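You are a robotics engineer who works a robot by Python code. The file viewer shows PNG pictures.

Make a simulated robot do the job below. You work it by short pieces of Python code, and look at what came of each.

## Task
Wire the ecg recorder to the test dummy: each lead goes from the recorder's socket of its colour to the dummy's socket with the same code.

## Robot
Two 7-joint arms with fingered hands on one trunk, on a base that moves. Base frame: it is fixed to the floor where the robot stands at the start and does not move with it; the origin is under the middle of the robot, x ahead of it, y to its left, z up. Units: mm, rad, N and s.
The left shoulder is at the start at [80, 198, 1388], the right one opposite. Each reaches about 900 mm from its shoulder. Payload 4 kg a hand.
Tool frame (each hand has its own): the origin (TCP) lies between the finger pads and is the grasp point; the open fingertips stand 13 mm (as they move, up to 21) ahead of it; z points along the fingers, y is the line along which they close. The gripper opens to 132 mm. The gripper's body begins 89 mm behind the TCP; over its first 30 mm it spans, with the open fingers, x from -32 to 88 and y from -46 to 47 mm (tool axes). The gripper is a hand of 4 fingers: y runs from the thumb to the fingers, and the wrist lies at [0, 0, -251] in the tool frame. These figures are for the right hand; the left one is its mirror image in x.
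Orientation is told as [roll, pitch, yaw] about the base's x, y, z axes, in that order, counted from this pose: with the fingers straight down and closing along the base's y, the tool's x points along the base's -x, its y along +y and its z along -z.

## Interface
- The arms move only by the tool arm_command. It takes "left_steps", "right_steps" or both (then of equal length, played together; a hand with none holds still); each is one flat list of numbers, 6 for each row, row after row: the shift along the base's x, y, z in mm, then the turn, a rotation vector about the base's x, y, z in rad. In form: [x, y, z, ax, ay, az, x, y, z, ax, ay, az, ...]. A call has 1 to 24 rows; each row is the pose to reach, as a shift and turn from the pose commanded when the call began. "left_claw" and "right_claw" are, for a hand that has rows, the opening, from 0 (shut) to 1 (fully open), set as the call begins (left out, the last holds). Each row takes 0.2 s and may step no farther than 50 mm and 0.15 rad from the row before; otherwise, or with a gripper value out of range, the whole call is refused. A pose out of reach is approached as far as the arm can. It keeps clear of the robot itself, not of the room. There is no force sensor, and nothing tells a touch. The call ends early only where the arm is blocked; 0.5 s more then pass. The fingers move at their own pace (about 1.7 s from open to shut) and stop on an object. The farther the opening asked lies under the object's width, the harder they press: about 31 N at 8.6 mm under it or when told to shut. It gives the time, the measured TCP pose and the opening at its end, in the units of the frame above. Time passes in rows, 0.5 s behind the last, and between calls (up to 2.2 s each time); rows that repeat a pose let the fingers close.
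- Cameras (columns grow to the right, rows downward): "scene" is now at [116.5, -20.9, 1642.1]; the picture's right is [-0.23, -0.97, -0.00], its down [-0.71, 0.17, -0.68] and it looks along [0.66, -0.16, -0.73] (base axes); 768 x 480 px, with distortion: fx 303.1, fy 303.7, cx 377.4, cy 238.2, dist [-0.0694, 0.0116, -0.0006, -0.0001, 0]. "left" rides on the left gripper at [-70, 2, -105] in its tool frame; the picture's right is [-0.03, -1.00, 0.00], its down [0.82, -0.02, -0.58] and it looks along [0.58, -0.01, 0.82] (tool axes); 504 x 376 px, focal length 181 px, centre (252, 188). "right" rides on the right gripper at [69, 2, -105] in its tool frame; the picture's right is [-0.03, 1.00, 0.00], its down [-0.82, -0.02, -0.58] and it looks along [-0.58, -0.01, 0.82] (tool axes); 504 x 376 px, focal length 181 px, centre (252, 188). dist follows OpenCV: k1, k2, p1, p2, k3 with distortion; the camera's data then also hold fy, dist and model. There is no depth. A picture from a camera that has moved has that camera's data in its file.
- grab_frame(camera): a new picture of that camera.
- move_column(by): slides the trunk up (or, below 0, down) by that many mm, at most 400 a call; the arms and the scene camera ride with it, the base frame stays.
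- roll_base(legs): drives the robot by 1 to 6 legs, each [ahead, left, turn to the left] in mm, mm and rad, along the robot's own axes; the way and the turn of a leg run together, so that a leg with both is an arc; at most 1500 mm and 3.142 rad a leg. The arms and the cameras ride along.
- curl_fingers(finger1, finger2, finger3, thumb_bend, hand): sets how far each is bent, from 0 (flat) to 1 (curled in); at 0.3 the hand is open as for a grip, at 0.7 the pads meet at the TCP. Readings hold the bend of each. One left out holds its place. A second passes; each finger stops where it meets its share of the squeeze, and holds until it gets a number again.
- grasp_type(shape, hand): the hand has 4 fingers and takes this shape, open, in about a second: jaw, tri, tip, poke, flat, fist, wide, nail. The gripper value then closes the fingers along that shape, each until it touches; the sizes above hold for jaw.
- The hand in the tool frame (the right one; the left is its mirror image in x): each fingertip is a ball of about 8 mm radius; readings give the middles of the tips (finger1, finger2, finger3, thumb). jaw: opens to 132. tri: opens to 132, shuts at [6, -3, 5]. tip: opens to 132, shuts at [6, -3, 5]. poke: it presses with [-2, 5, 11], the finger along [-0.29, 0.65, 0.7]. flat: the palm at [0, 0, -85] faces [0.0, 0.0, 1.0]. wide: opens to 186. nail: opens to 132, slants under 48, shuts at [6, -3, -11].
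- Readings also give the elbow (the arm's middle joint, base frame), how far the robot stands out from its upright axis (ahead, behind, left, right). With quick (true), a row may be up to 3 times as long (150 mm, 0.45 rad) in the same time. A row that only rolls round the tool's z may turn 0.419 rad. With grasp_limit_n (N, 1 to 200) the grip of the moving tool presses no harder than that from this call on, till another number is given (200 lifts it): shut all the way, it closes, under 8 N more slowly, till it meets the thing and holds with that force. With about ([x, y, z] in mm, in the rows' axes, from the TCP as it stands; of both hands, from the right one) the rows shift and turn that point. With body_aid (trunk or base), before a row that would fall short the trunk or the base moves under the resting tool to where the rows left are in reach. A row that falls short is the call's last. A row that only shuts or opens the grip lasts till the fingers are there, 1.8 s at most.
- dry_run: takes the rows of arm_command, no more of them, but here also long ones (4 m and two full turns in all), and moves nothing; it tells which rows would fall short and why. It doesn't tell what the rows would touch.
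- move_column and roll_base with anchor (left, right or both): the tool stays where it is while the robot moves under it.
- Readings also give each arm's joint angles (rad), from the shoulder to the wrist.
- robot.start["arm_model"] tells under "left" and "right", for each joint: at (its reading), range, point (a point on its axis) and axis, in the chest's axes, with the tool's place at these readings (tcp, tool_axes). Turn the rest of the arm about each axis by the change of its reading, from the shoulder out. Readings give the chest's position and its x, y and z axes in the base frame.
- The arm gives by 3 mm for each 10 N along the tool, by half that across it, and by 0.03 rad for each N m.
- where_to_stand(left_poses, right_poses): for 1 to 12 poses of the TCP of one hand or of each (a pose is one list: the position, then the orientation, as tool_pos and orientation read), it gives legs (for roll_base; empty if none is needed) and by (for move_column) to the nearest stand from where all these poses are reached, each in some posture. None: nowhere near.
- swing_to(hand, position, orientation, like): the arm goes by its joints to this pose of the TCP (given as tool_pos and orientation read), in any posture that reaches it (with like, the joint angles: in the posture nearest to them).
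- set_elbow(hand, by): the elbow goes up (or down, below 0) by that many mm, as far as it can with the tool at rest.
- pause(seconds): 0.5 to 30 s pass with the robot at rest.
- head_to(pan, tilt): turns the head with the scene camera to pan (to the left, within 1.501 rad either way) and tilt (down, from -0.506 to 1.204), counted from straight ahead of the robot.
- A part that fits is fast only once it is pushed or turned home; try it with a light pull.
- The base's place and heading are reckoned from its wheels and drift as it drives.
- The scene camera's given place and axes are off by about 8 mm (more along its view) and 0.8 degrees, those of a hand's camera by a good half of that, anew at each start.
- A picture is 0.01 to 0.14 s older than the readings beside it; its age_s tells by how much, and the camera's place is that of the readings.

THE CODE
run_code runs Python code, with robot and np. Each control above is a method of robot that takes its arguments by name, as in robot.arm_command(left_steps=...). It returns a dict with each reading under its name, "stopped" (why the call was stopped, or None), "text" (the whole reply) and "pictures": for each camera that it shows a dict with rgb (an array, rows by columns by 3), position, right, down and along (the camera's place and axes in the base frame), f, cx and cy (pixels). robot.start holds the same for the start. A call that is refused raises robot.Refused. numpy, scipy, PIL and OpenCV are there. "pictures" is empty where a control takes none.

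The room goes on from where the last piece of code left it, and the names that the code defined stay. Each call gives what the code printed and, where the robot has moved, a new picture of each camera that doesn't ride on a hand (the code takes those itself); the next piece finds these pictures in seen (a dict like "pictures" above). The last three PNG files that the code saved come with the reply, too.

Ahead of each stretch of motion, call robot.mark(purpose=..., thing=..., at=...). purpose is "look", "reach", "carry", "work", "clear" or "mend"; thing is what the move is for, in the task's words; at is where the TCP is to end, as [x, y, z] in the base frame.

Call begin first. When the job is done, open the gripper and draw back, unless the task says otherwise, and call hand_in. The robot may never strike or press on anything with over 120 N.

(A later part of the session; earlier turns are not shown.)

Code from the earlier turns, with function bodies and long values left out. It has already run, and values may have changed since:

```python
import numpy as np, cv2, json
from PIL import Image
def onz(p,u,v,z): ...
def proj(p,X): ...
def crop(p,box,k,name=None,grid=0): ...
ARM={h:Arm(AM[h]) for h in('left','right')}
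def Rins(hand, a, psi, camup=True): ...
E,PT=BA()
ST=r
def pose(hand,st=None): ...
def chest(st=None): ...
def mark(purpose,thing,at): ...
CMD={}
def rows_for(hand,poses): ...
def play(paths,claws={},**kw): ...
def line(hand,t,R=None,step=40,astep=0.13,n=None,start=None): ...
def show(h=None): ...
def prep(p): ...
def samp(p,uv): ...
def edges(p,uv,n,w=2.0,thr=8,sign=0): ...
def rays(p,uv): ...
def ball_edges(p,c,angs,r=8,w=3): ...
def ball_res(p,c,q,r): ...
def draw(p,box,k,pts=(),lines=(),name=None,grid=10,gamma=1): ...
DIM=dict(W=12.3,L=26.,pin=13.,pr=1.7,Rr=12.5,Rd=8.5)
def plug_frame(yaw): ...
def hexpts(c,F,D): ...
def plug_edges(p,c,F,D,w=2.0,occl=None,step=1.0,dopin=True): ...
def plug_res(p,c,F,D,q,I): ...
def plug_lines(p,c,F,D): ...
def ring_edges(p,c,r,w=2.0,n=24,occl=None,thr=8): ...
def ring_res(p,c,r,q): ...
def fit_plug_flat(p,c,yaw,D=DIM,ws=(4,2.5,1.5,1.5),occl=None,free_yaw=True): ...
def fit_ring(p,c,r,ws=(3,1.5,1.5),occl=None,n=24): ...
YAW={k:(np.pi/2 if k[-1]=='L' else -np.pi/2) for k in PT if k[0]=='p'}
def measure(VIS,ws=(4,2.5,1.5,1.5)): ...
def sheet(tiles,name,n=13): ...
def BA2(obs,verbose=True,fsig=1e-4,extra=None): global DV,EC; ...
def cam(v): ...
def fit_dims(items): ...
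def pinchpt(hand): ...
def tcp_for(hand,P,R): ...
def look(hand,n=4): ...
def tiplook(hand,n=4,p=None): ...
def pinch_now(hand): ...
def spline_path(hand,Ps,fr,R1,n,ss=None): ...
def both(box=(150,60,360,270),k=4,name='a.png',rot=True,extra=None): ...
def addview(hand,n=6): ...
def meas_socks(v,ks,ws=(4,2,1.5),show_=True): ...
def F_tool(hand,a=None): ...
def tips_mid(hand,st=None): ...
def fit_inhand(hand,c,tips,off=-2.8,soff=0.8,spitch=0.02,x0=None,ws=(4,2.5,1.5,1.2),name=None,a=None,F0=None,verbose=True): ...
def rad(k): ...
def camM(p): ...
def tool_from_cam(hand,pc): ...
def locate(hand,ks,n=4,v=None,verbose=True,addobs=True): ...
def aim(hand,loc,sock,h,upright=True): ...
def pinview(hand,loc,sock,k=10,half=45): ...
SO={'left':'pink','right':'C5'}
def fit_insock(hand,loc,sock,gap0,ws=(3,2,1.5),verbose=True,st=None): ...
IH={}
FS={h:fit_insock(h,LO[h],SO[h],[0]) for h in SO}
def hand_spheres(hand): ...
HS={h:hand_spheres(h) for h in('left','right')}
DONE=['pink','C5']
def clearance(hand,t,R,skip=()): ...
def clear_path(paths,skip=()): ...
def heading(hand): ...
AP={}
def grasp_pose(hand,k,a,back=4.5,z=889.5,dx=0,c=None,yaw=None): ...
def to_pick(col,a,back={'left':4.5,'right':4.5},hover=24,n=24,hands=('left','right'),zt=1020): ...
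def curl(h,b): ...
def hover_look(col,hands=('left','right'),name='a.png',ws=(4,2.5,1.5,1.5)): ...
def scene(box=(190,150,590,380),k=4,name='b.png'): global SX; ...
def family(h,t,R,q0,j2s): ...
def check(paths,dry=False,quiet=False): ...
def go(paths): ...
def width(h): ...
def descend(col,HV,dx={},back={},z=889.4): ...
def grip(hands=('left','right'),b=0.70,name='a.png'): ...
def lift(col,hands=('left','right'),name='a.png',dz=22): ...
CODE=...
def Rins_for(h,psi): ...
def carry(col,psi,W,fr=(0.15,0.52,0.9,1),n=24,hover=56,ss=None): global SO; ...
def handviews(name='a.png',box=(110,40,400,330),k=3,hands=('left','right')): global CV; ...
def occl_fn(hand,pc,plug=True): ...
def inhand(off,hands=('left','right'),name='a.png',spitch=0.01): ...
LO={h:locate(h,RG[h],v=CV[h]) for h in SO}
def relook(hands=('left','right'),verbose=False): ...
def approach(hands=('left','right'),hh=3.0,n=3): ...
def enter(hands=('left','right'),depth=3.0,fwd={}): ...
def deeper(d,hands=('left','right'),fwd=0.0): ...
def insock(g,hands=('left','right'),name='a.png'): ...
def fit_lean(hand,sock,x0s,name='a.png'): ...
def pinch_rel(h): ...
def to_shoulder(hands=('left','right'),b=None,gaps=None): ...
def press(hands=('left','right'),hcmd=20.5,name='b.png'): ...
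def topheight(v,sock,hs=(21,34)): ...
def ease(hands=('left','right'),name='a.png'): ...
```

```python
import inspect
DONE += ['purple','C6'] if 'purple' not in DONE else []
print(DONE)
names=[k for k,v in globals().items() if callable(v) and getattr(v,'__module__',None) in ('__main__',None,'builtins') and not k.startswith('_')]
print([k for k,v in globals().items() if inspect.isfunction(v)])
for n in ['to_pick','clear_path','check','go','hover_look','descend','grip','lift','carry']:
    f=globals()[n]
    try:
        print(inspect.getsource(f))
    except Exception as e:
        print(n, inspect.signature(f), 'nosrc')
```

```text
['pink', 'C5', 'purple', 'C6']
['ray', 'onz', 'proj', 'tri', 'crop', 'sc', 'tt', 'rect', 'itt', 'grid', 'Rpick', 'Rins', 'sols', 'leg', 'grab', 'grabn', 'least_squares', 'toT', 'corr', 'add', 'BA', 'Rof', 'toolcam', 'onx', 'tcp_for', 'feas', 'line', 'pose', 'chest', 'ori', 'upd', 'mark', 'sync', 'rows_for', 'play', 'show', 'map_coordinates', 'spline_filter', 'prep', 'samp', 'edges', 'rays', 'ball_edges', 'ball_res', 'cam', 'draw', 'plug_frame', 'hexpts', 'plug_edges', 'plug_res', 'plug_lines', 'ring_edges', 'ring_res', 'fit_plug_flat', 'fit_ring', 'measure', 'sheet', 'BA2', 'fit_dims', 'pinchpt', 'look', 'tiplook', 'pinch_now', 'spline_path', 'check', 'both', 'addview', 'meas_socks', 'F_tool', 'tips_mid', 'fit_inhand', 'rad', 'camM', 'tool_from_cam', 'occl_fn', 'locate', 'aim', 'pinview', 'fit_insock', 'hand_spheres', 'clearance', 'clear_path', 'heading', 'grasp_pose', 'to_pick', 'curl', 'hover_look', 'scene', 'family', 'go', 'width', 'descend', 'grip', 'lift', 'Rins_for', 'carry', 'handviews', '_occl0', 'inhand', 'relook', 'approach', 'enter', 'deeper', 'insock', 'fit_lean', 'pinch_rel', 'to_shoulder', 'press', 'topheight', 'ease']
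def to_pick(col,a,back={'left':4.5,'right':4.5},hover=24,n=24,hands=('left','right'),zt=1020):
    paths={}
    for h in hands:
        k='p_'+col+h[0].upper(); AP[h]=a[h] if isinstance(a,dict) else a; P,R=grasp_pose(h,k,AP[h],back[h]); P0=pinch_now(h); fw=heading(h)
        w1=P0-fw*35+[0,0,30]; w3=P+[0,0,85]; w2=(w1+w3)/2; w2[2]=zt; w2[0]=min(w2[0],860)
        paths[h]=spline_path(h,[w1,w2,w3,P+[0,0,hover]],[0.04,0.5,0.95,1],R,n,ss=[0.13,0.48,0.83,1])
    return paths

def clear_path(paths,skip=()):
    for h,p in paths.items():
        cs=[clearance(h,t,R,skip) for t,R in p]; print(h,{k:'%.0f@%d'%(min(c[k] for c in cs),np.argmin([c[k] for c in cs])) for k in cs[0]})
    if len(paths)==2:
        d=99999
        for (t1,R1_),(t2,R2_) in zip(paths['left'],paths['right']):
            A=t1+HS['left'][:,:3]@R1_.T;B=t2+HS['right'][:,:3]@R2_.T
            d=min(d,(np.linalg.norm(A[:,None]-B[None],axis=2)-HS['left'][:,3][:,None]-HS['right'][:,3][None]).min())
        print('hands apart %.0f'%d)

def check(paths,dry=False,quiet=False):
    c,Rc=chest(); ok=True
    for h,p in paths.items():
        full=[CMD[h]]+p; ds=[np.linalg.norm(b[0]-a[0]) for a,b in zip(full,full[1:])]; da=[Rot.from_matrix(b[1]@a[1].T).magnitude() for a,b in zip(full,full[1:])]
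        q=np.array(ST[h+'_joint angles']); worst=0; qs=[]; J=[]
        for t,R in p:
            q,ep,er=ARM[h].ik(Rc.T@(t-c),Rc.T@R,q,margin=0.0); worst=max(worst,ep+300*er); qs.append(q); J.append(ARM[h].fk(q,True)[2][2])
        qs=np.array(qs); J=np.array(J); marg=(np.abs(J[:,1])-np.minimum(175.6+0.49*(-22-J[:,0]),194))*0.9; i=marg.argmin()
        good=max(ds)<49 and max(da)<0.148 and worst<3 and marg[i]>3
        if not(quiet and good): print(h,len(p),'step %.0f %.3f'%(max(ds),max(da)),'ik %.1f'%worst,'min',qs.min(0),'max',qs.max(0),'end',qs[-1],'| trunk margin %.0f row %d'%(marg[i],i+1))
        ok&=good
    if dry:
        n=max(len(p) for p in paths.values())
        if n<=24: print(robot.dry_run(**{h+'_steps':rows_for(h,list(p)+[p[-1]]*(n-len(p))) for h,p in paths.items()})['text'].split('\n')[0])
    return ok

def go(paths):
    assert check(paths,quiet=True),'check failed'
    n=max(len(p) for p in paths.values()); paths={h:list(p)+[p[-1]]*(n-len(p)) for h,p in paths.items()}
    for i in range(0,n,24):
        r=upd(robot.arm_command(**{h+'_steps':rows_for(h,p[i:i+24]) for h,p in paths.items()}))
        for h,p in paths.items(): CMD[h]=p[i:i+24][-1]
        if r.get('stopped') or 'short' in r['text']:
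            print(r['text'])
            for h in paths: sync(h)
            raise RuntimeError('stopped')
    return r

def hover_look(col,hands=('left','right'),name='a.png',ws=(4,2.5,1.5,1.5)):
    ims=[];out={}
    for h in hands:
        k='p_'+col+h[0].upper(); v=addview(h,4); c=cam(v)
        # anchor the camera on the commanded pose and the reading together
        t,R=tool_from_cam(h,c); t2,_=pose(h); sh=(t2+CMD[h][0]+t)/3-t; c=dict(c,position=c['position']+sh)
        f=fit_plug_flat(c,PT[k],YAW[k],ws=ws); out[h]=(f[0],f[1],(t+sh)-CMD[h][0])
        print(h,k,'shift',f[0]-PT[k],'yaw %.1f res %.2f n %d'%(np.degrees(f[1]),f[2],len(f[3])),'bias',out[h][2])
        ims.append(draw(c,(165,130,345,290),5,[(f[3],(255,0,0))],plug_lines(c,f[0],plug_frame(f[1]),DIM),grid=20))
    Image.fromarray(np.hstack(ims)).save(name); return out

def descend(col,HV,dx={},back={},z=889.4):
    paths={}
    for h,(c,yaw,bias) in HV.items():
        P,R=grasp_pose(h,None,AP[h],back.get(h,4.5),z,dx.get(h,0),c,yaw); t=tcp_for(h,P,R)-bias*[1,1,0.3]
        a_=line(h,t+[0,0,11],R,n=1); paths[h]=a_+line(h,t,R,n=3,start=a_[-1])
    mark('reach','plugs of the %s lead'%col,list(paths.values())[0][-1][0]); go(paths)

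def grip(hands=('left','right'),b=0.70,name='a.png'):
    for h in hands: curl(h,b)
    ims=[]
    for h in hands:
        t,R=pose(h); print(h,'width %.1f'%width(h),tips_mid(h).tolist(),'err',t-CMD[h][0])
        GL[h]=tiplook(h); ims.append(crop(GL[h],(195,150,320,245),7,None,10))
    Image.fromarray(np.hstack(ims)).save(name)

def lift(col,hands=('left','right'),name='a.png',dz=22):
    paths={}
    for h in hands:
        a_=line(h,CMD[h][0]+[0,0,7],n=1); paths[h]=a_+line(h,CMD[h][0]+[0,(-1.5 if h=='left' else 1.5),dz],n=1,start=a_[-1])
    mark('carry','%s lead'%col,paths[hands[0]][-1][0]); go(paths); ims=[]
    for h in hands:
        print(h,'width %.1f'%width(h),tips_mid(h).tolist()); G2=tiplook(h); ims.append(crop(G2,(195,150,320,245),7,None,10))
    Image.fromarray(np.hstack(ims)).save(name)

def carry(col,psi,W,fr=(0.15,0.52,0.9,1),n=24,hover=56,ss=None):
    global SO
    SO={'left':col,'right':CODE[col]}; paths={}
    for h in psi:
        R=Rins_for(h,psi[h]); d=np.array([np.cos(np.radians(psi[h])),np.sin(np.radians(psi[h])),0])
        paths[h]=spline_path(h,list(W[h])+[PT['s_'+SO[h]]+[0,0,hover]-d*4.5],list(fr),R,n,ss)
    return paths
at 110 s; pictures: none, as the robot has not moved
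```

```python
np.set_printoptions(precision=2,suppress=True,linewidth=170)
for k in sorted(PT): print(k,PT[k], ('%.1f'%np.degrees(YAW[k])) if k in YAW else '')
print(DIM, CODE, AP, SO)
print({h:(pose(h)[0],ST[h+'_joint angles']) for h in ('left','right')})
print(ST.keys())
scene((150,60,620,420),4)
```

```text
p_blackL [779.37 310.26 885.92] 90.0
p_blackR [ 782.49 -432.65  885.92] -90.0
p_blueL [646.01 167.51 885.92] 90.0
p_blueR [ 642.03 -575.86  885.92] -90.0
p_brownL [857.21 159.44 885.92] 90.0
p_brownR [ 853.37 -585.18  885.92] -90.0
p_greenL [692.68 218.29 885.92] 90.0
p_greenR [ 677.93 -525.11  885.92] -90.0
p_orangeL [879.75 357.21 885.92] 90.0
p_orangeR [ 874.86 -385.75  885.92] -90.0
p_pinkL [831.97 261.62 885.92] 90.0
p_pinkR [ 828.46 -482.2   885.92] -90.0
p_purpleL [726.34 205.62 885.92] 90.0
p_purpleR [ 721.99 -538.27  885.92] -90.0
p_redL [745.81 337.72 885.92] 90.0
p_redR [ 751.25 -405.09  885.92] -90.0
p_whiteL [1171.98  270.46  885.92] 90.0
p_whiteR [1180.45 -473.77  885.92] -90.0
p_yellowL [705.31 131.06 885.92] 90.0
p_yellowR [ 701.4  -613.2   885.92] -90.0
s_C1 [1072.24 -239.36  925.44] 
s_C2 [1072.04 -279.49  925.44] 
s_C3 [1029.93 -291.34  925.44] 
s_C4 [ 997.49 -319.06  925.44] 
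s_C5 [1007.23 -357.06  925.44] 
s_C6 [1017.13 -393.03  925.44] 
s_F [ 946.17 -363.91  925.44] 
s_L [1106.41 -394.79  925.44] 
s_N [ 947.42 -193.86  925.44] 
s_R [1107.55 -164.56  925.44] 
s_black [1024.28    7.33  925.4 ] 
s_blue [967.5  128.12 925.4 ] 
s_brown [965.81  68.6  925.4 ] 
s_green [1025.67   67.3   925.4 ] 
s_orange [968.88 188.18 925.4 ] 
s_pink [964.26   8.68 925.4 ] 
s_purple [962.99 -51.08 925.4 ] 
s_red [1028.57  186.78  925.4 ] 
s_white [1022.37  -51.49  925.4 ] 
s_yellow [1027.01  126.81  925.4 ] 
{'W': 11.4, 'L': 25.0, 'pin': 14.0, 'pr': 1.85, 'Rr': 13.05, 'Rd': 8.95} {'red': 'R', 'yellow': 'L', 'green': 'F', 'black': 'N', 'white': 'C1', 'orange': 'C2', 'blue': 'C3', 'brown': 'C4', 'pink': 'C5', 'purple': 'C6'} {'left': np.float64(0.9599310885968813), 'right': np.float64(0.9599310885968813)} {'left': 'purple', 'right': 'C6'}
{'left': (array([947.23, -44.43, 952.7 ]), [-0.211, -0.297, 1.157, 0.819, 0.456, -1.307, -1.377]), 'right': (array([1004.25, -402.87,  955.9 ]), [0.358, 0.225, 0.937, 0.374, 0.929, -1.468, -2.246])}
dict_keys(['stopped', 'text', 'time_s', 'left_tool_pos', 'left_orientation', 'left_grip_width', 'left_shape', 'left_bend', 'left_fingertips', 'left_joint angles', 'left_elbow', 'right_tool_pos', 'right_orientation', 'right_grip_width', 'right_shape', 'right_bend', 'right_fingertips', 'right_joint angles', 'right_elbow', "left joints allow a turn about the tool's z of", "right joints allow a turn about the tool's z of", 'trunk travel left (down, up)', 'robot x, y, heading', 'stands out', 'chest position', 'chest axes', 'head pan, tilt', 'pictures'])
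at 110 s; pictures: b.png
```

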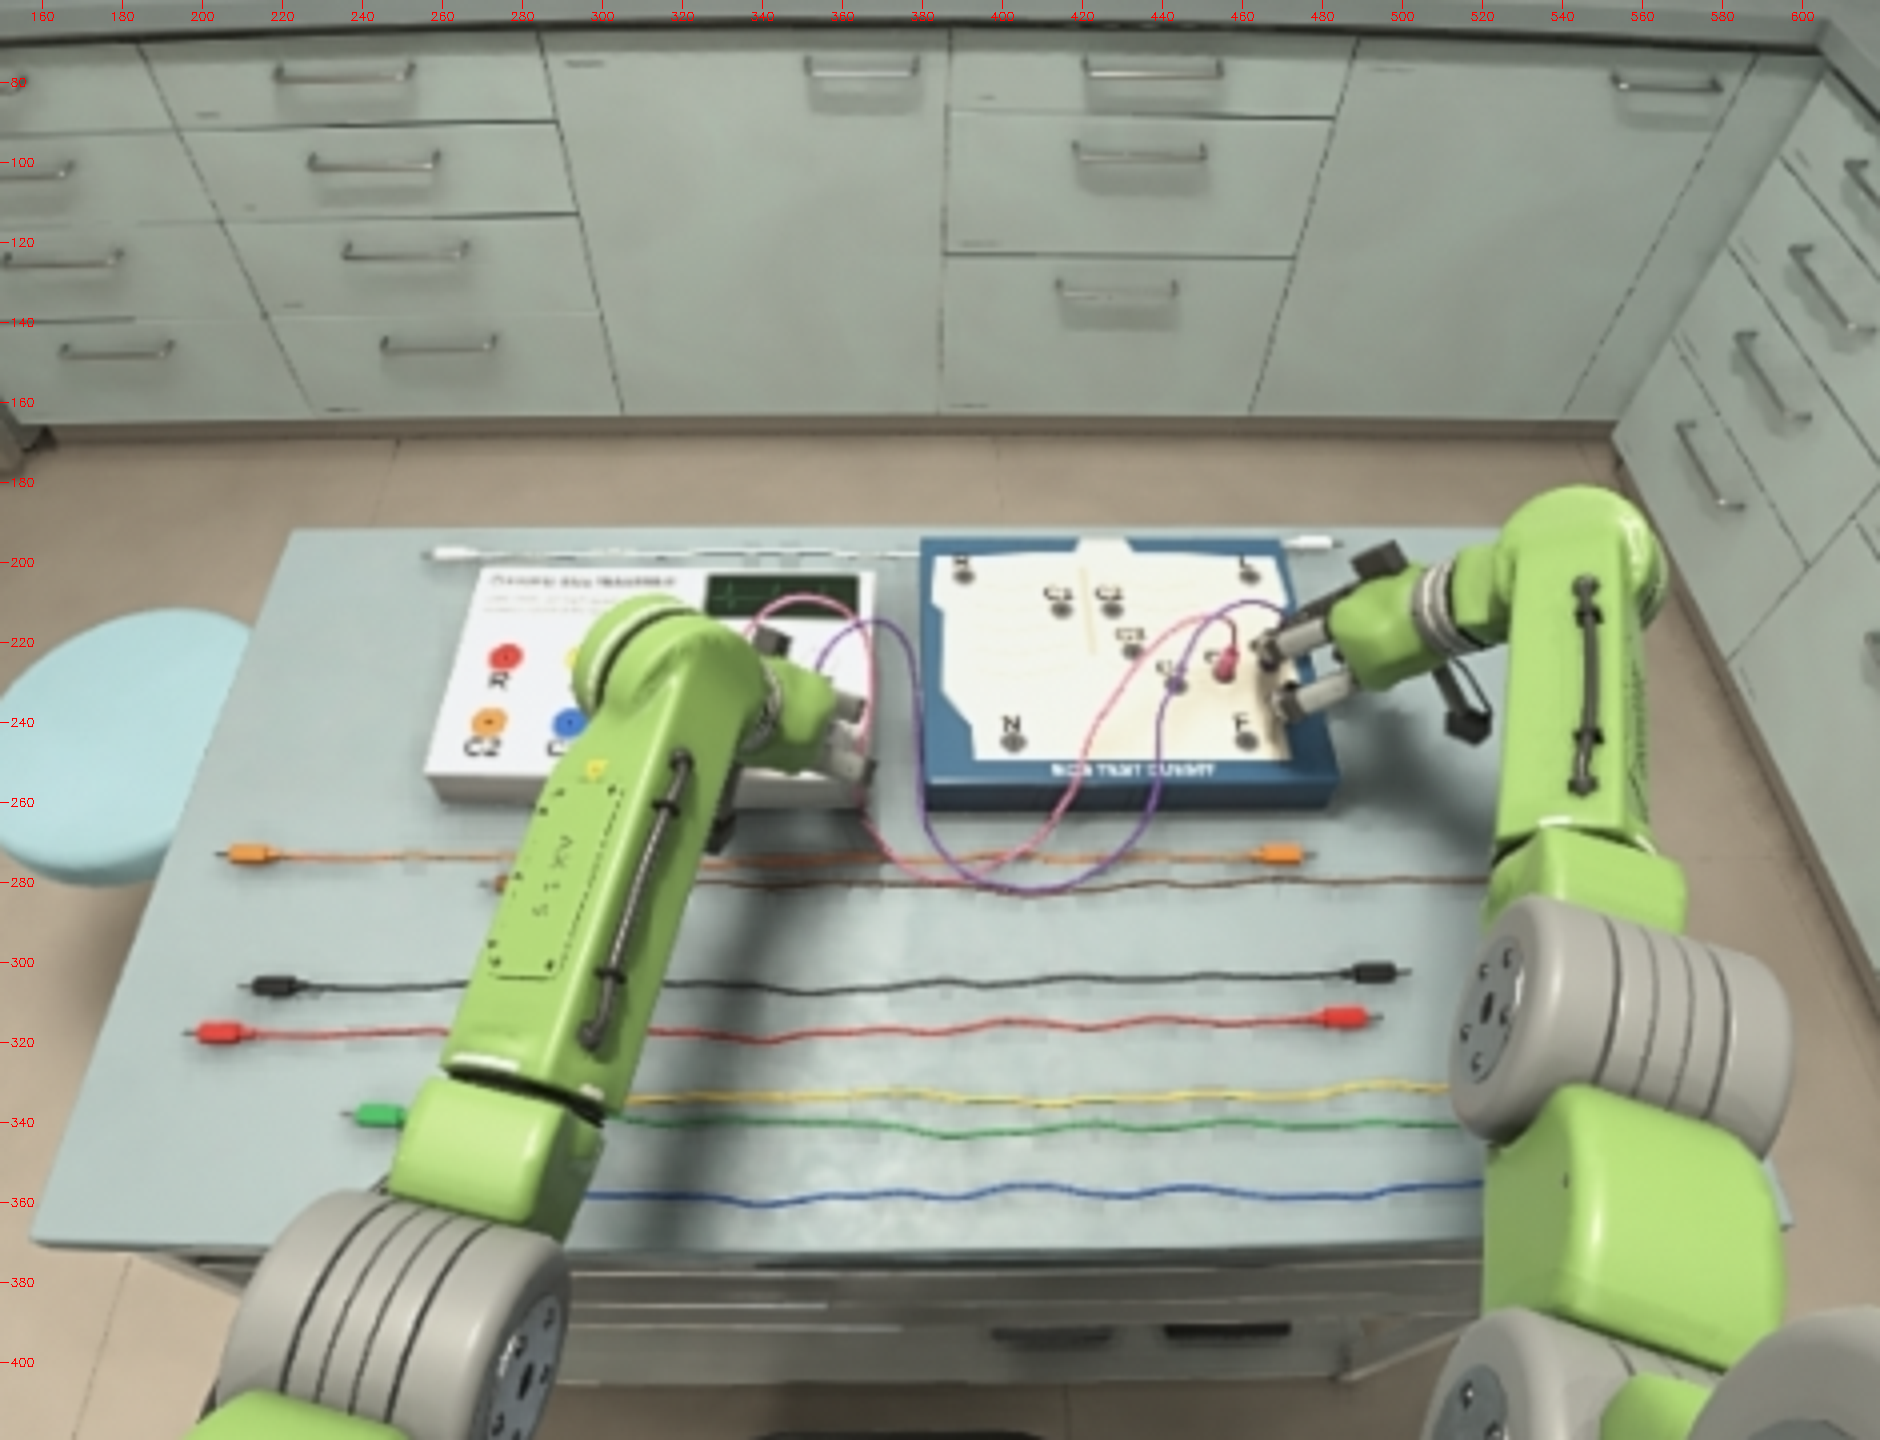

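```python
import itertools,time
cols=['black','brown','orange','red','blue','green','yellow']
psis={'left':np.arange(-90,31,5),'right':np.arange(-50,91,5)}
def clr_one(hand,s,psi,o,a=55,hh=21):
    R=Rins(hand,np.radians(a),np.radians(psi)); t=tcp_for(hand,PT['s_'+s]+[0,0,hh],R)
    P=t+HS[hand][:,:3]@R.T; r=HS[hand][:,3]; S_=PT['s_'+o]
    dr=np.maximum(np.linalg.norm(P[:,:2]-S_[:2],axis=1)-6.5,0); dz=np.maximum(P[:,2]-S_[2]-25,0); d1=(np.hypot(dr,dz)-r).min()
    dr=np.maximum(np.linalg.norm(P[:,:2]-S_[:2],axis=1)-2,0); dz=np.maximum(P[:,2]-S_[2]-45,0); d2=(np.hypot(dr,dz)-r).min()
    return d1,d2
allc=cols+['pink','purple']
CL={}
for h in('left','right'):
    nm=(lambda c:c) if h=='left' else (lambda c:CODE[c])
    for c_ in cols:
        for o in allc:
            if o!=c_: CL[h,c_,o]=np.array([clr_one(h,nm(c_),p,nm(o)) for p in psis[h]])
ch,Rc=chest(); print(ch,Rc)
FE={}
t0=time.time()
for h in('left','right'):
    nm=(lambda c:c) if h=='left' else (lambda c:CODE[c])
    for c_ in cols:
        out=[]
        i0=list(psis[h]).index(-20 if h=='left' else 20); res={}
        for rng_ in (range(i0,len(psis[h])),range(i0,-1,-1)):
            q=np.array([-0.211,-0.297,1.157,0.819,0.456,-1.307,-1.377]) if h=='left' else np.array([0.358,0.225,0.937,0.374,0.929,-1.468,-2.246])
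            for i in rng_:
                R=Rins(h,np.radians(55),np.radians(psis[h][i])); t=tcp_for(h,PT['s_'+nm(c_)]+[0,0,25],R)
                q2,ep,er=ARM[h].ik(Rc.T@(t-ch),Rc.T@R,q,margin=0.0); res[i]=ep+300*er
                if res[i]<3: q=q2
        FE[h,c_]=np.array([res[i] for i in range(len(psis[h]))]); ok=psis[h][FE[h,c_]<3]
        print(h,nm(c_),ok.min() if len(ok) else None,ok.max() if len(ok) else None,len(ok))
print(time.time()-t0)
```

```text
[ 339.73 -103.54 1411.7 ] [[ 1.    0.01  0.  ]
 [-0.01  1.   -0.  ]
 [-0.    0.    1.  ]]
left black -80 30 23
left brown -90 30 25
left orange -85 30 24
left red -65 30 20
left blue -90 30 25
left green -80 30 23
left yellow -70 30 21
right N -50 90 29
right C4 -50 85 28
right C2 -50 60 23
right R -30 50 17
right C3 -50 75 26
right F -50 90 29
right L -50 35 18
4.352236986160278
at 110 s; pictures: none, as the robot has not moved
```

```python
from functools import lru_cache
PR={'left':(-70,10),'right':(-35,60)}
@lru_cache(None)
def best(h,c_,done):
    m=np.full(len(psis[h]),15.)
    for o in done: m=np.minimum(m,np.minimum(CL[h,c_,o][:,0],CL[h,c_,o][:,1]+4))
    m=np.where((FE[h,c_]<3)&(psis[h]>=PR[h][0])&(psis[h]<=PR[h][1]),m,-99)
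    m2=m-0.002*np.abs(psis[h]-(-25 if h=='left' else 15)); i=m2.argmax(); return m[i],psis[h][i]
out=[]
for perm in itertools.permutations(cols):
    if perm.index('black')>perm.index('red') or perm.index('green')>perm.index('yellow'): continue
    done=('pink','purple'); L=[]
    for c_ in perm:
        L.append((best('left',c_,tuple(sorted(done))),best('right',c_,tuple(sorted(done))))); done+=(c_,)
    v=np.array([[l[0][0],l[1][0]] for l in L]); out.append((np.exp(-v/4).sum(),perm,L))
out.sort(key=lambda x:x[0])
def pr(o): print('%.2f'%o[0],' '.join('%s(L%.0f@%d R%.0f@%d)'%(c_,l[0][0],l[0][1],l[1][0],l[1][1]) for c_,l in zip(o[1],o[2])))
for o in out[:8]: pr(o)
print()
for o in [o for o in out if o[1][0]=='black'][:6]: pr(o)
print()
for o in [o for o in out if o[1][0]=='black' and o[1].index('brown')<o[1].index('orange')][:6]: pr(o)
print()
for o in [o for o in out if o[1]==('black','brown','orange','red','blue','green','yellow')]: pr(o)
for c_ in cols:
    print(c_,'L',np.minimum(CL['left',c_,'pink'][:,0],CL['left',c_,'purple'][:,0]).round().astype(int).clip(-20,30))
print(psis['left'])
for c_ in cols:
    print(CODE[c_],'R',np.minimum(CL['right',c_,'pink'][:,0],CL['right',c_,'purple'][:,0]).round().astype(int).clip(-20,30))
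print(psis['right'])
```

```text
0.48 black(L8@-70 R15@15) orange(L15@-25 R15@25) green(L15@-25 R15@15) yellow(L15@-25 R15@15) red(L15@-5 R15@20) blue(L15@5 R15@-10) brown(L13@0 R11@-25)
0.48 black(L8@-70 R15@15) green(L15@-25 R15@15) orange(L15@-25 R15@25) yellow(L15@-25 R15@15) red(L15@-5 R15@20) blue(L15@5 R15@-10) brown(L13@0 R11@-25)
0.48 black(L8@-70 R15@15) green(L15@-25 R15@15) yellow(L15@-25 R15@15) orange(L15@-25 R15@25) red(L15@-5 R15@20) blue(L15@5 R15@-10) brown(L13@0 R11@-25)
0.48 black(L8@-70 R15@15) green(L15@-25 R15@15) yellow(L15@-25 R15@15) red(L15@-25 R15@20) orange(L15@-25 R15@25) blue(L15@5 R15@-10) brown(L13@0 R11@-25)
0.48 orange(L15@-25 R15@25) black(L8@-70 R15@15) green(L15@-25 R15@15) yellow(L15@-25 R15@15) red(L15@-5 R15@20) blue(L15@5 R15@-10) brown(L13@0 R11@-25)
0.49 black(L8@-70 R15@15) red(L15@-25 R15@20) green(L15@-25 R15@15) yellow(L13@0 R15@15) orange(L15@-25 R15@25) blue(L15@5 R15@-10) brown(L13@0 R11@-25)
0.49 black(L8@-70 R15@15) green(L15@-25 R15@15) red(L15@-25 R15@20) yellow(L13@0 R15@15) orange(L15@-25 R15@25) blue(L15@5 R15@-10) brown(L13@0 R11@-25)
0.53 black(L8@-70 R15@15) green(L15@-25 R15@15) yellow(L15@-25 R15@15) red(L15@-25 R15@20) blue(L15@-25 R15@-10) brown(L13@0 R11@-25) orange(L15@-25 R10@20)

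0.48 black(L8@-70 R15@15) orange(L15@-25 R15@25) green(L15@-25 R15@15) yellow(L15@-25 R15@15) red(L15@-5 R15@20) blue(L15@5 R15@-10) brown(L13@0 R11@-25)
0.48 black(L8@-70 R15@15) green(L15@-25 R15@15) orange(L15@-25 R15@25) yellow(L15@-25 R15@15) red(L15@-5 R15@20) blue(L15@5 R15@-10) brown(L13@0 R11@-25)
0.48 black(L8@-70 R15@15) green(L15@-25 R15@15) yellow(L15@-25 R15@15) orange(L15@-25 R15@25) red(L15@-5 R15@20) blue(L15@5 R15@-10) brown(L13@0 R11@-25)
0.48 black(L8@-70 R15@15) green(L15@-25 R15@15) yellow(L15@-25 R15@15) red(L15@-25 R15@20) orange(L15@-25 R15@25) blue(L15@5 R15@-10) brown(L13@0 R11@-25)
0.49 black(L8@-70 R15@15) red(L15@-25 R15@20) green(L15@-25 R15@15) yellow(L13@0 R15@15) orange(L15@-25 R15@25) blue(L15@5 R15@-10) brown(L13@0 R11@-25)
0.49 black(L8@-70 R15@15) green(L15@-25 R15@15) red(L15@-25 R15@20) yellow(L13@0 R15@15) orange(L15@-25 R15@25) blue(L15@5 R15@-10) brown(L13@0 R11@-25)

0.53 black(L8@-70 R15@15) green(L15@-25 R15@15) yellow(L15@-25 R15@15) red(L15@-25 R15@20) blue(L15@-25 R15@-10) brown(L13@0 R11@-25) orange(L15@-25 R10@20)
0.53 black(L8@-70 R15@15) green(L15@-25 R15@15) yellow(L15@-25 R15@15) blue(L15@-25 R15@-10) brown(L13@0 R11@-25) red(L15@-25 R15@20) orange(L15@-25 R10@20)
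0.53 black(L8@-70 R15@15) green(L15@-25 R15@15) yellow(L15@-25 R15@15) blue(L15@-25 R15@-10) red(L15@-25 R15@20) brown(L13@0 R11@-25) orange(L15@-25 R10@20)
0.53 black(L8@-70 R15@15) blue(L15@-25 R15@0) green(L15@-25 R15@15) yellow(L15@-5 R15@15) brown(L13@0 R11@-25) red(L15@-25 R15@20) orange(L15@-25 R10@20)
0.53 black(L8@-70 R15@15) blue(L15@-25 R15@0) green(L15@-25 R15@15) yellow(L15@-5 R15@15) red(L15@-25 R15@20) brown(L13@0 R11@-25) orange(L15@-25 R10@20)
0.53 black(L8@-70 R15@15) green(L15@-25 R15@15) blue(L15@-25 R15@-10) yellow(L15@-5 R15@15) brown(L13@0 R11@-25) red(L15@-25 R15@20) orange(L15@-25 R10@20)

1.06 black(L8@-70 R15@15) brown(L15@-25 R15@-35) orange(L15@-25 R15@25) red(L15@-5 R15@20) blue(L13@0 R6@50) green(L6@-15 R15@15) yellow(L6@-15 R15@15)
black L [14 12 12 11  8  3 -2 -7 -9 -9 -9 -5 -1  2  6  7  2 -1 -1  1  5  8  3 -1 -6]
brown L [30 30 30 30 30 30 30 30 30 30 30 30 27 25 22 20 17 15 13 12 12 11  8  3 -2]
orange L [30 30 30 30 30 30 30 30 30 30 30 30 30 30 30 30 30 30 30 30 30 30 30 30 30]
red L [30 30 30 30 30 30 30 30 30 30 30 30 30 30 30 30 30 30 30 30 30 30 30 30 30]
blue L [30 30 30 30 30 30 30 30 30 30 30 30 30 30 30 30 30 30 30 30 30 30 30 30 30]
green L [30 30 30 30 30 30 30 30 30 30 30 30 24 18 13  7  2 -1 -1  1  6 11 16 22 29]
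yellow L [30 30 30 30 30 30 30 30 30 30 30 30 30 30 30 30 30 30 30 30 30 30 30 30 30]
[-90 -85 -80 -75 -70 -65 -60 -55 -50 -45 -40 -35 -30 -25 -20 -15 -10  -5   0   5  10  15  20  25  30]
N R [30 30 30 30 30 30 30 30 30 30 30 30 30 30 30 30 30 30 30 30 30 30 30 30 30 30 30 30 30]
C4 R [21 19 18 16 15 14 12 10  8  6  4  2  0 -1 -2 -3 -3 -2 -1  1  2 -1 -4 -6 -6 -5 -2  1  4]
C2 R [30 30 30 30 30 30 30 27 21 17 13 11 12 14 17 22 28 30 30 30 29 23 19 18 19 23 18 14 12]
R R [30 30 30 30 30 30 30 30 30 30 30 30 30 30 30 30 30 30 30 30 30 30 30 30 30 30 30 30 30]
C3 R [30 30 30 29 27 25 23 22 21 20 19 14  8  3 -2 -7 -7 -6 -2  3  8 13 18 22 26 24 20 16 13]
F R [30 30 30 30 30 30 30 30 30 30 30 30 30 30 30 30 30 30 30 30 30 30 30 30 28 25 22 20 18]
L R [ 6  4  5  7 11 16 22 27 30 30 30 25 21 17 15 15 10  6  4  3  4  8 13 18 24 30 30 30 30]
[-50 -45 -40 -35 -30 -25 -20 -15 -10  -5   0   5  10  15  20  25  30  35  40  45  50  55  60  65  70  75  80  85  90]
at 110 s; pictures: none, as the robot has not moved
```

```python
mark('clear','purple lead',CMD['left'][0]+[-35,10,30])
for h in('left','right'): curl(h,0.65)
keep=PT['p_blackR'].copy(); PT['p_blackR']=keep+[0,48,0]
paths=to_pick('black',np.radians(55),n=22)
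clear_path(paths,skip=('purple','C6')); print(check(paths,True))
```

```text
left {'table': '25@21', 'box': '33@0', 'plugs': '30@0'}
right {'table': '25@21', 'box': '33@0', 'plugs': '28@0'}
hands apart 177
left 22 step 31 0.135 ik 0.3 min [-0.21 -0.49  1.02  0.79 -0.41 -2.27 -2.57] max [ 0.08 -0.36  1.49  0.98  0.58 -1.36 -1.36] end [ 0.04 -0.4   1.02  0.85 -0.41 -1.79 -2.52] | trunk margin 25 row 18
right 22 step 20 0.126 ik 0.0 min [-0.33 -0.5   0.97  0.38 -0.18 -2.26 -2.24] max [ 0.4   0.21  1.55  0.68  0.94 -1.52 -2.06] end [-0.33 -0.34  1.2   0.51 -0.18 -2.12 -2.06] | trunk margin 34 row 11
every row is in reach
True
at 114 s; pictures: scene
```

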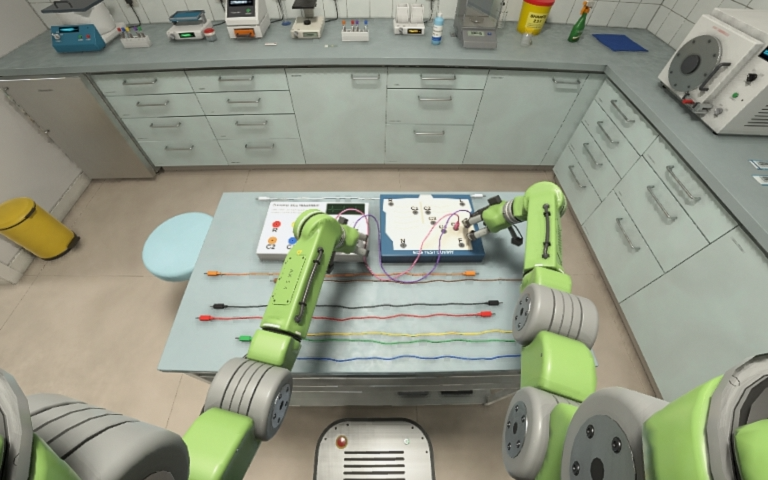

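```python
mark('reach','plugs of the black lead',paths['left'][-1][0]); go(paths)
PT['p_blackR']=keep
HV=hover_look('black',hands=('left',))
scene((190,170,560,380),5)
```

```text
left p_blackL shift [-1.84  0.7   0.  ] yaw 90.3 res 0.17 n 75 bias [ 0.39 -0.72  0.3 ]
at 119 s; pictures: scene, a.png, b.png
```

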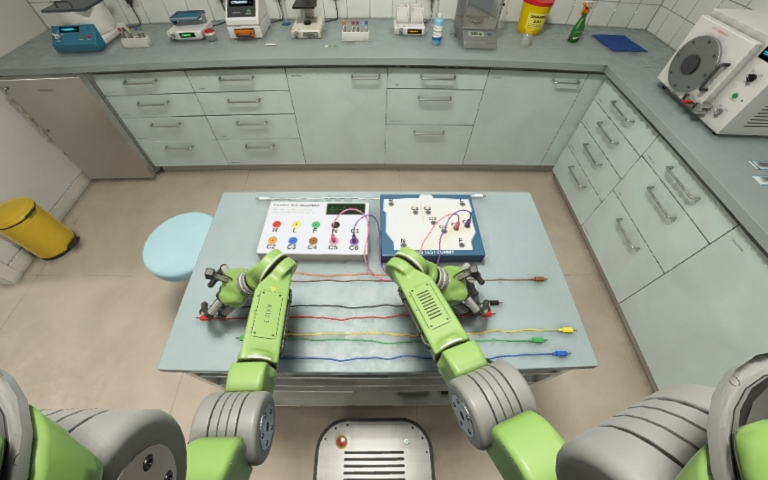

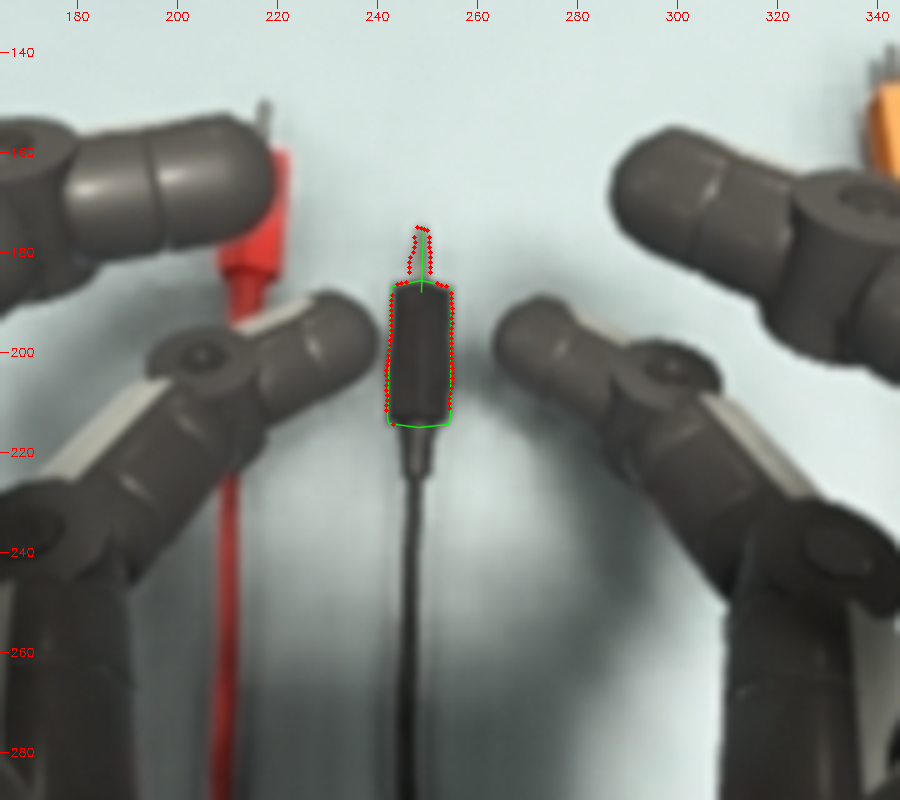

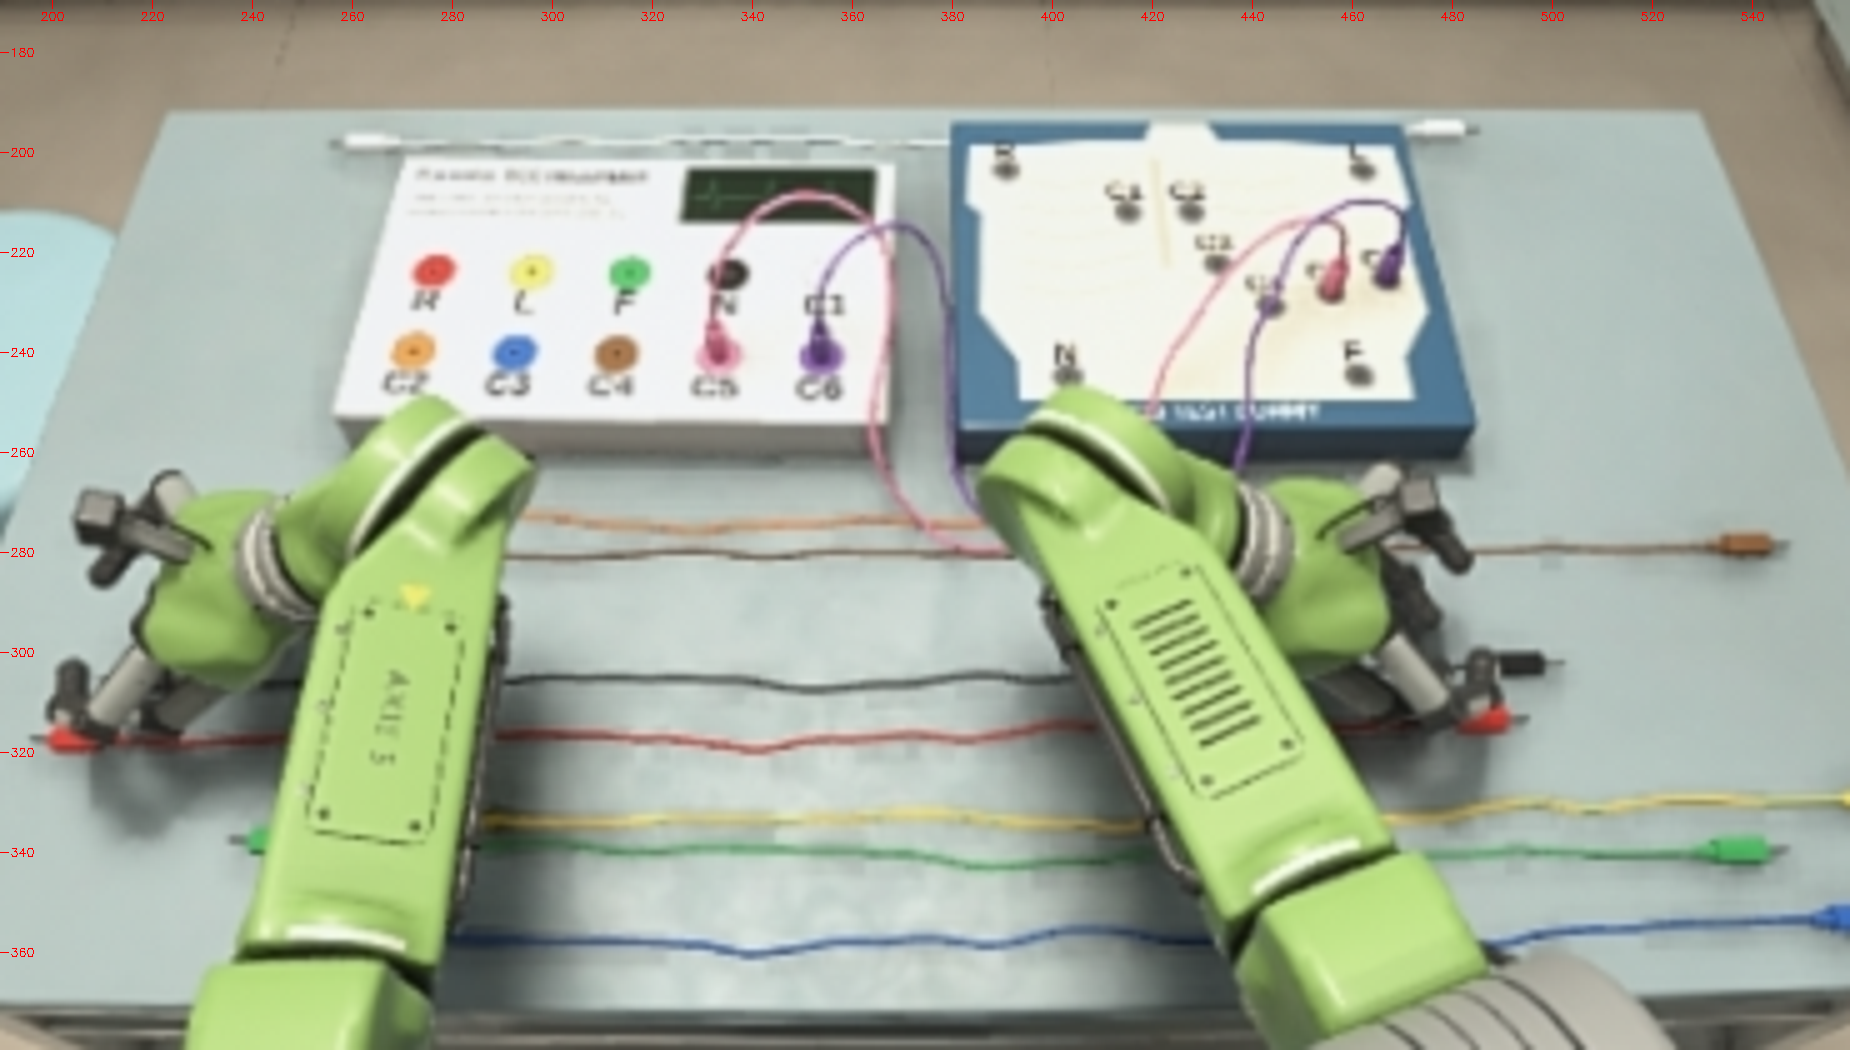

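```python
descend('black',HV)
grip(('left',)); GSTL=ST
```

```text
left width 24.1 [[17.6, 13.3, 9.1], [18.1, -10.7, 7.2]] err [ 2.39 -0.9   3.88]
at 122 s; pictures: scene, a.png
```

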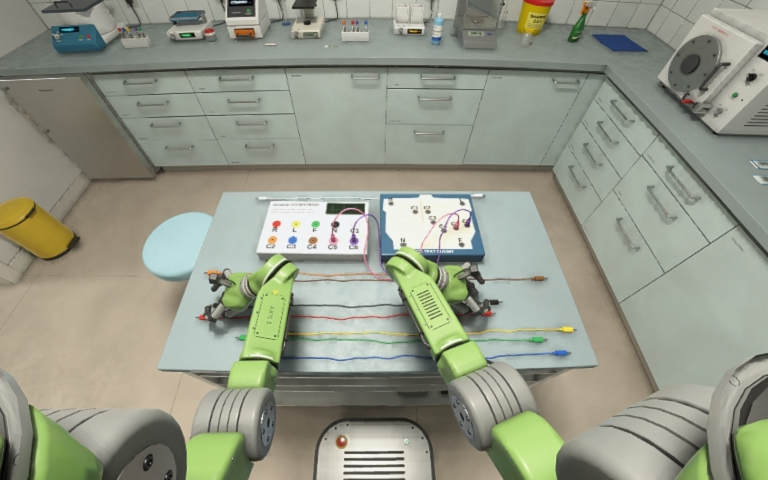

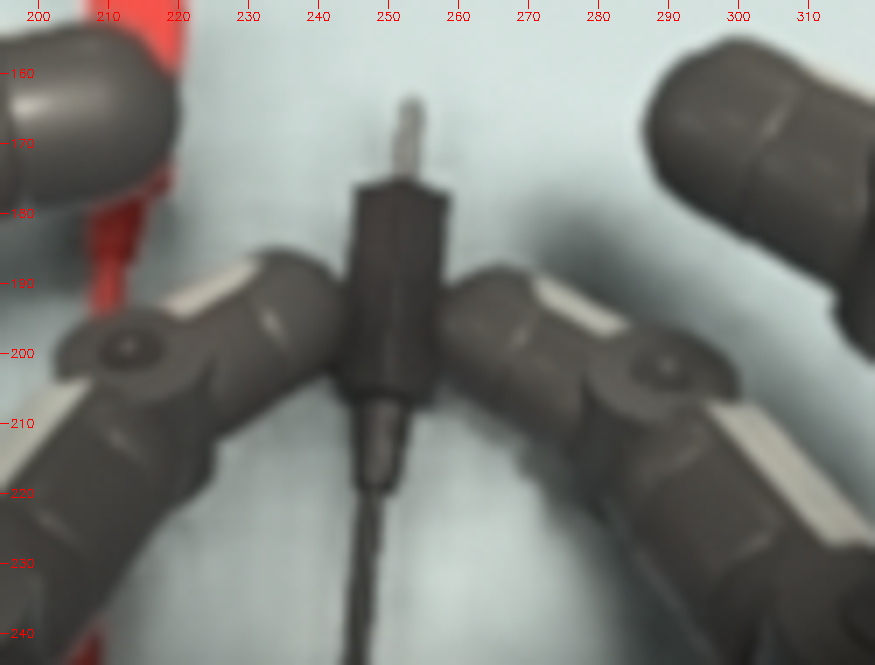

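```python
h='left'; t0=CMD[h][0]
p=line(h,t0+[0,0,8],n=1); p+=line(h,t0+[0,8,20],n=1,start=p[-1]); p+=line(h,t0+[2,50,24],n=3,start=p[-1])
mark('carry','black lead',p[-1][0]); go({h:p})
print('width %.1f'%width(h),tips_mid(h).tolist(),pose(h)[0]-CMD[h][0])
G2=tiplook('left'); v=addview('right',4); c=cam(v)
Image.fromarray(np.hstack([crop(G2,(195,150,320,250),7,None,10),draw(c,(165,130,345,270),5,grid=20)])).save('a.png')
```

```text
width 25.0 [[19.3, 12.0, 9.9], [18.5, -12.5, 5.1]] [0.82 1.68 0.68]
at 123 s; pictures: scene, a.png
```

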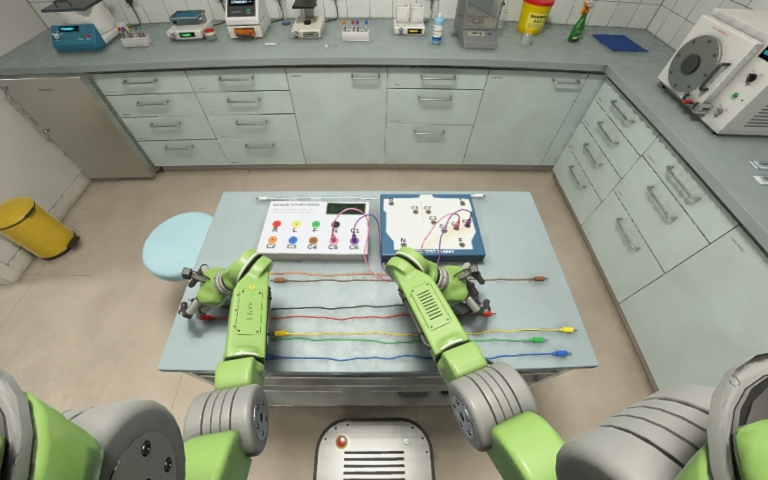

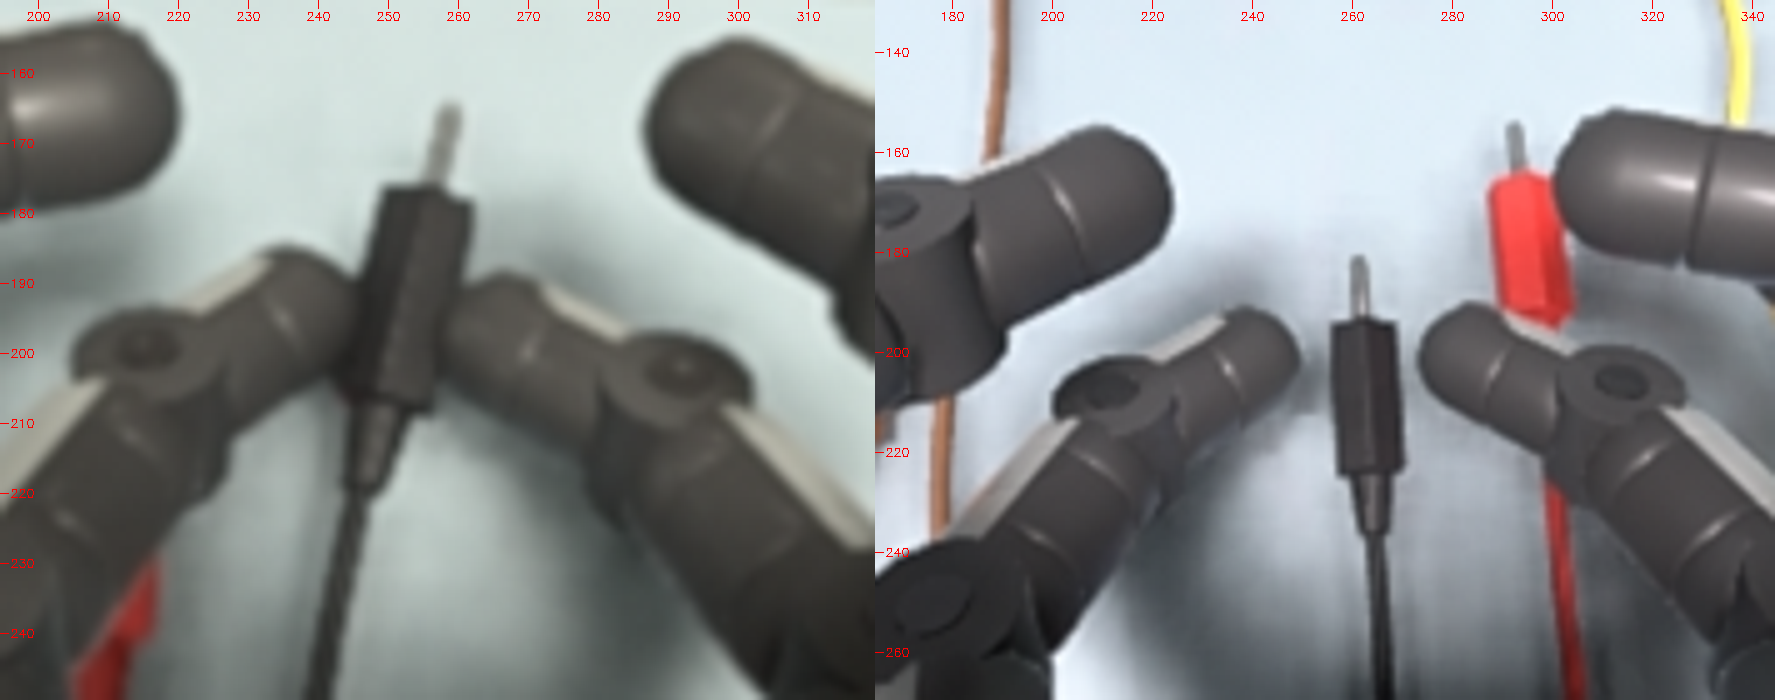

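```python
PT['p_blackR']=onz(c,263,209,885.92); print(PT['p_blackR'])
HV=hover_look('black',hands=('right',))
G2=tiplook('left'); g=fit_inhand('left',G2,tips_mid('left'),off=-2.8,soff=0.3,spitch=0.01,a=AP['left'],x0=np.array([4.5,0,-2.8,0,-0.18,0]))
g2=fit_inhand('left',G2,tips_mid('left'),off=-2.8,soff=0.3,spitch=0.01,a=AP['left'],x0=np.array([4.5,0,-2.8,0,0.18,0]))
Image.fromarray(np.hstack([g['im'],g2['im']])).save('b.png')
```

```text
[ 781.6  -378.09  885.92]
right p_blackR shift [-0.12 -1.17  0.  ] yaw -88.9 res 0.14 n 81 bias [0.98 1.92 0.54]
left along,side,off [ 4.72  0.43 -2.86] pitch,yaw,roll deg [  0.18 -11.34  -1.56] tip [ 3.67 -6.04 34.29] res 0.12 72
left along,side,off [ 4.75  0.35 -2.81] pitch,yaw,roll deg [  0.13 -11.43   1.27] tip [ 3.71 -6.04 34.34] res 0.16 74
at 123 s; pictures: a.png, b.png
```

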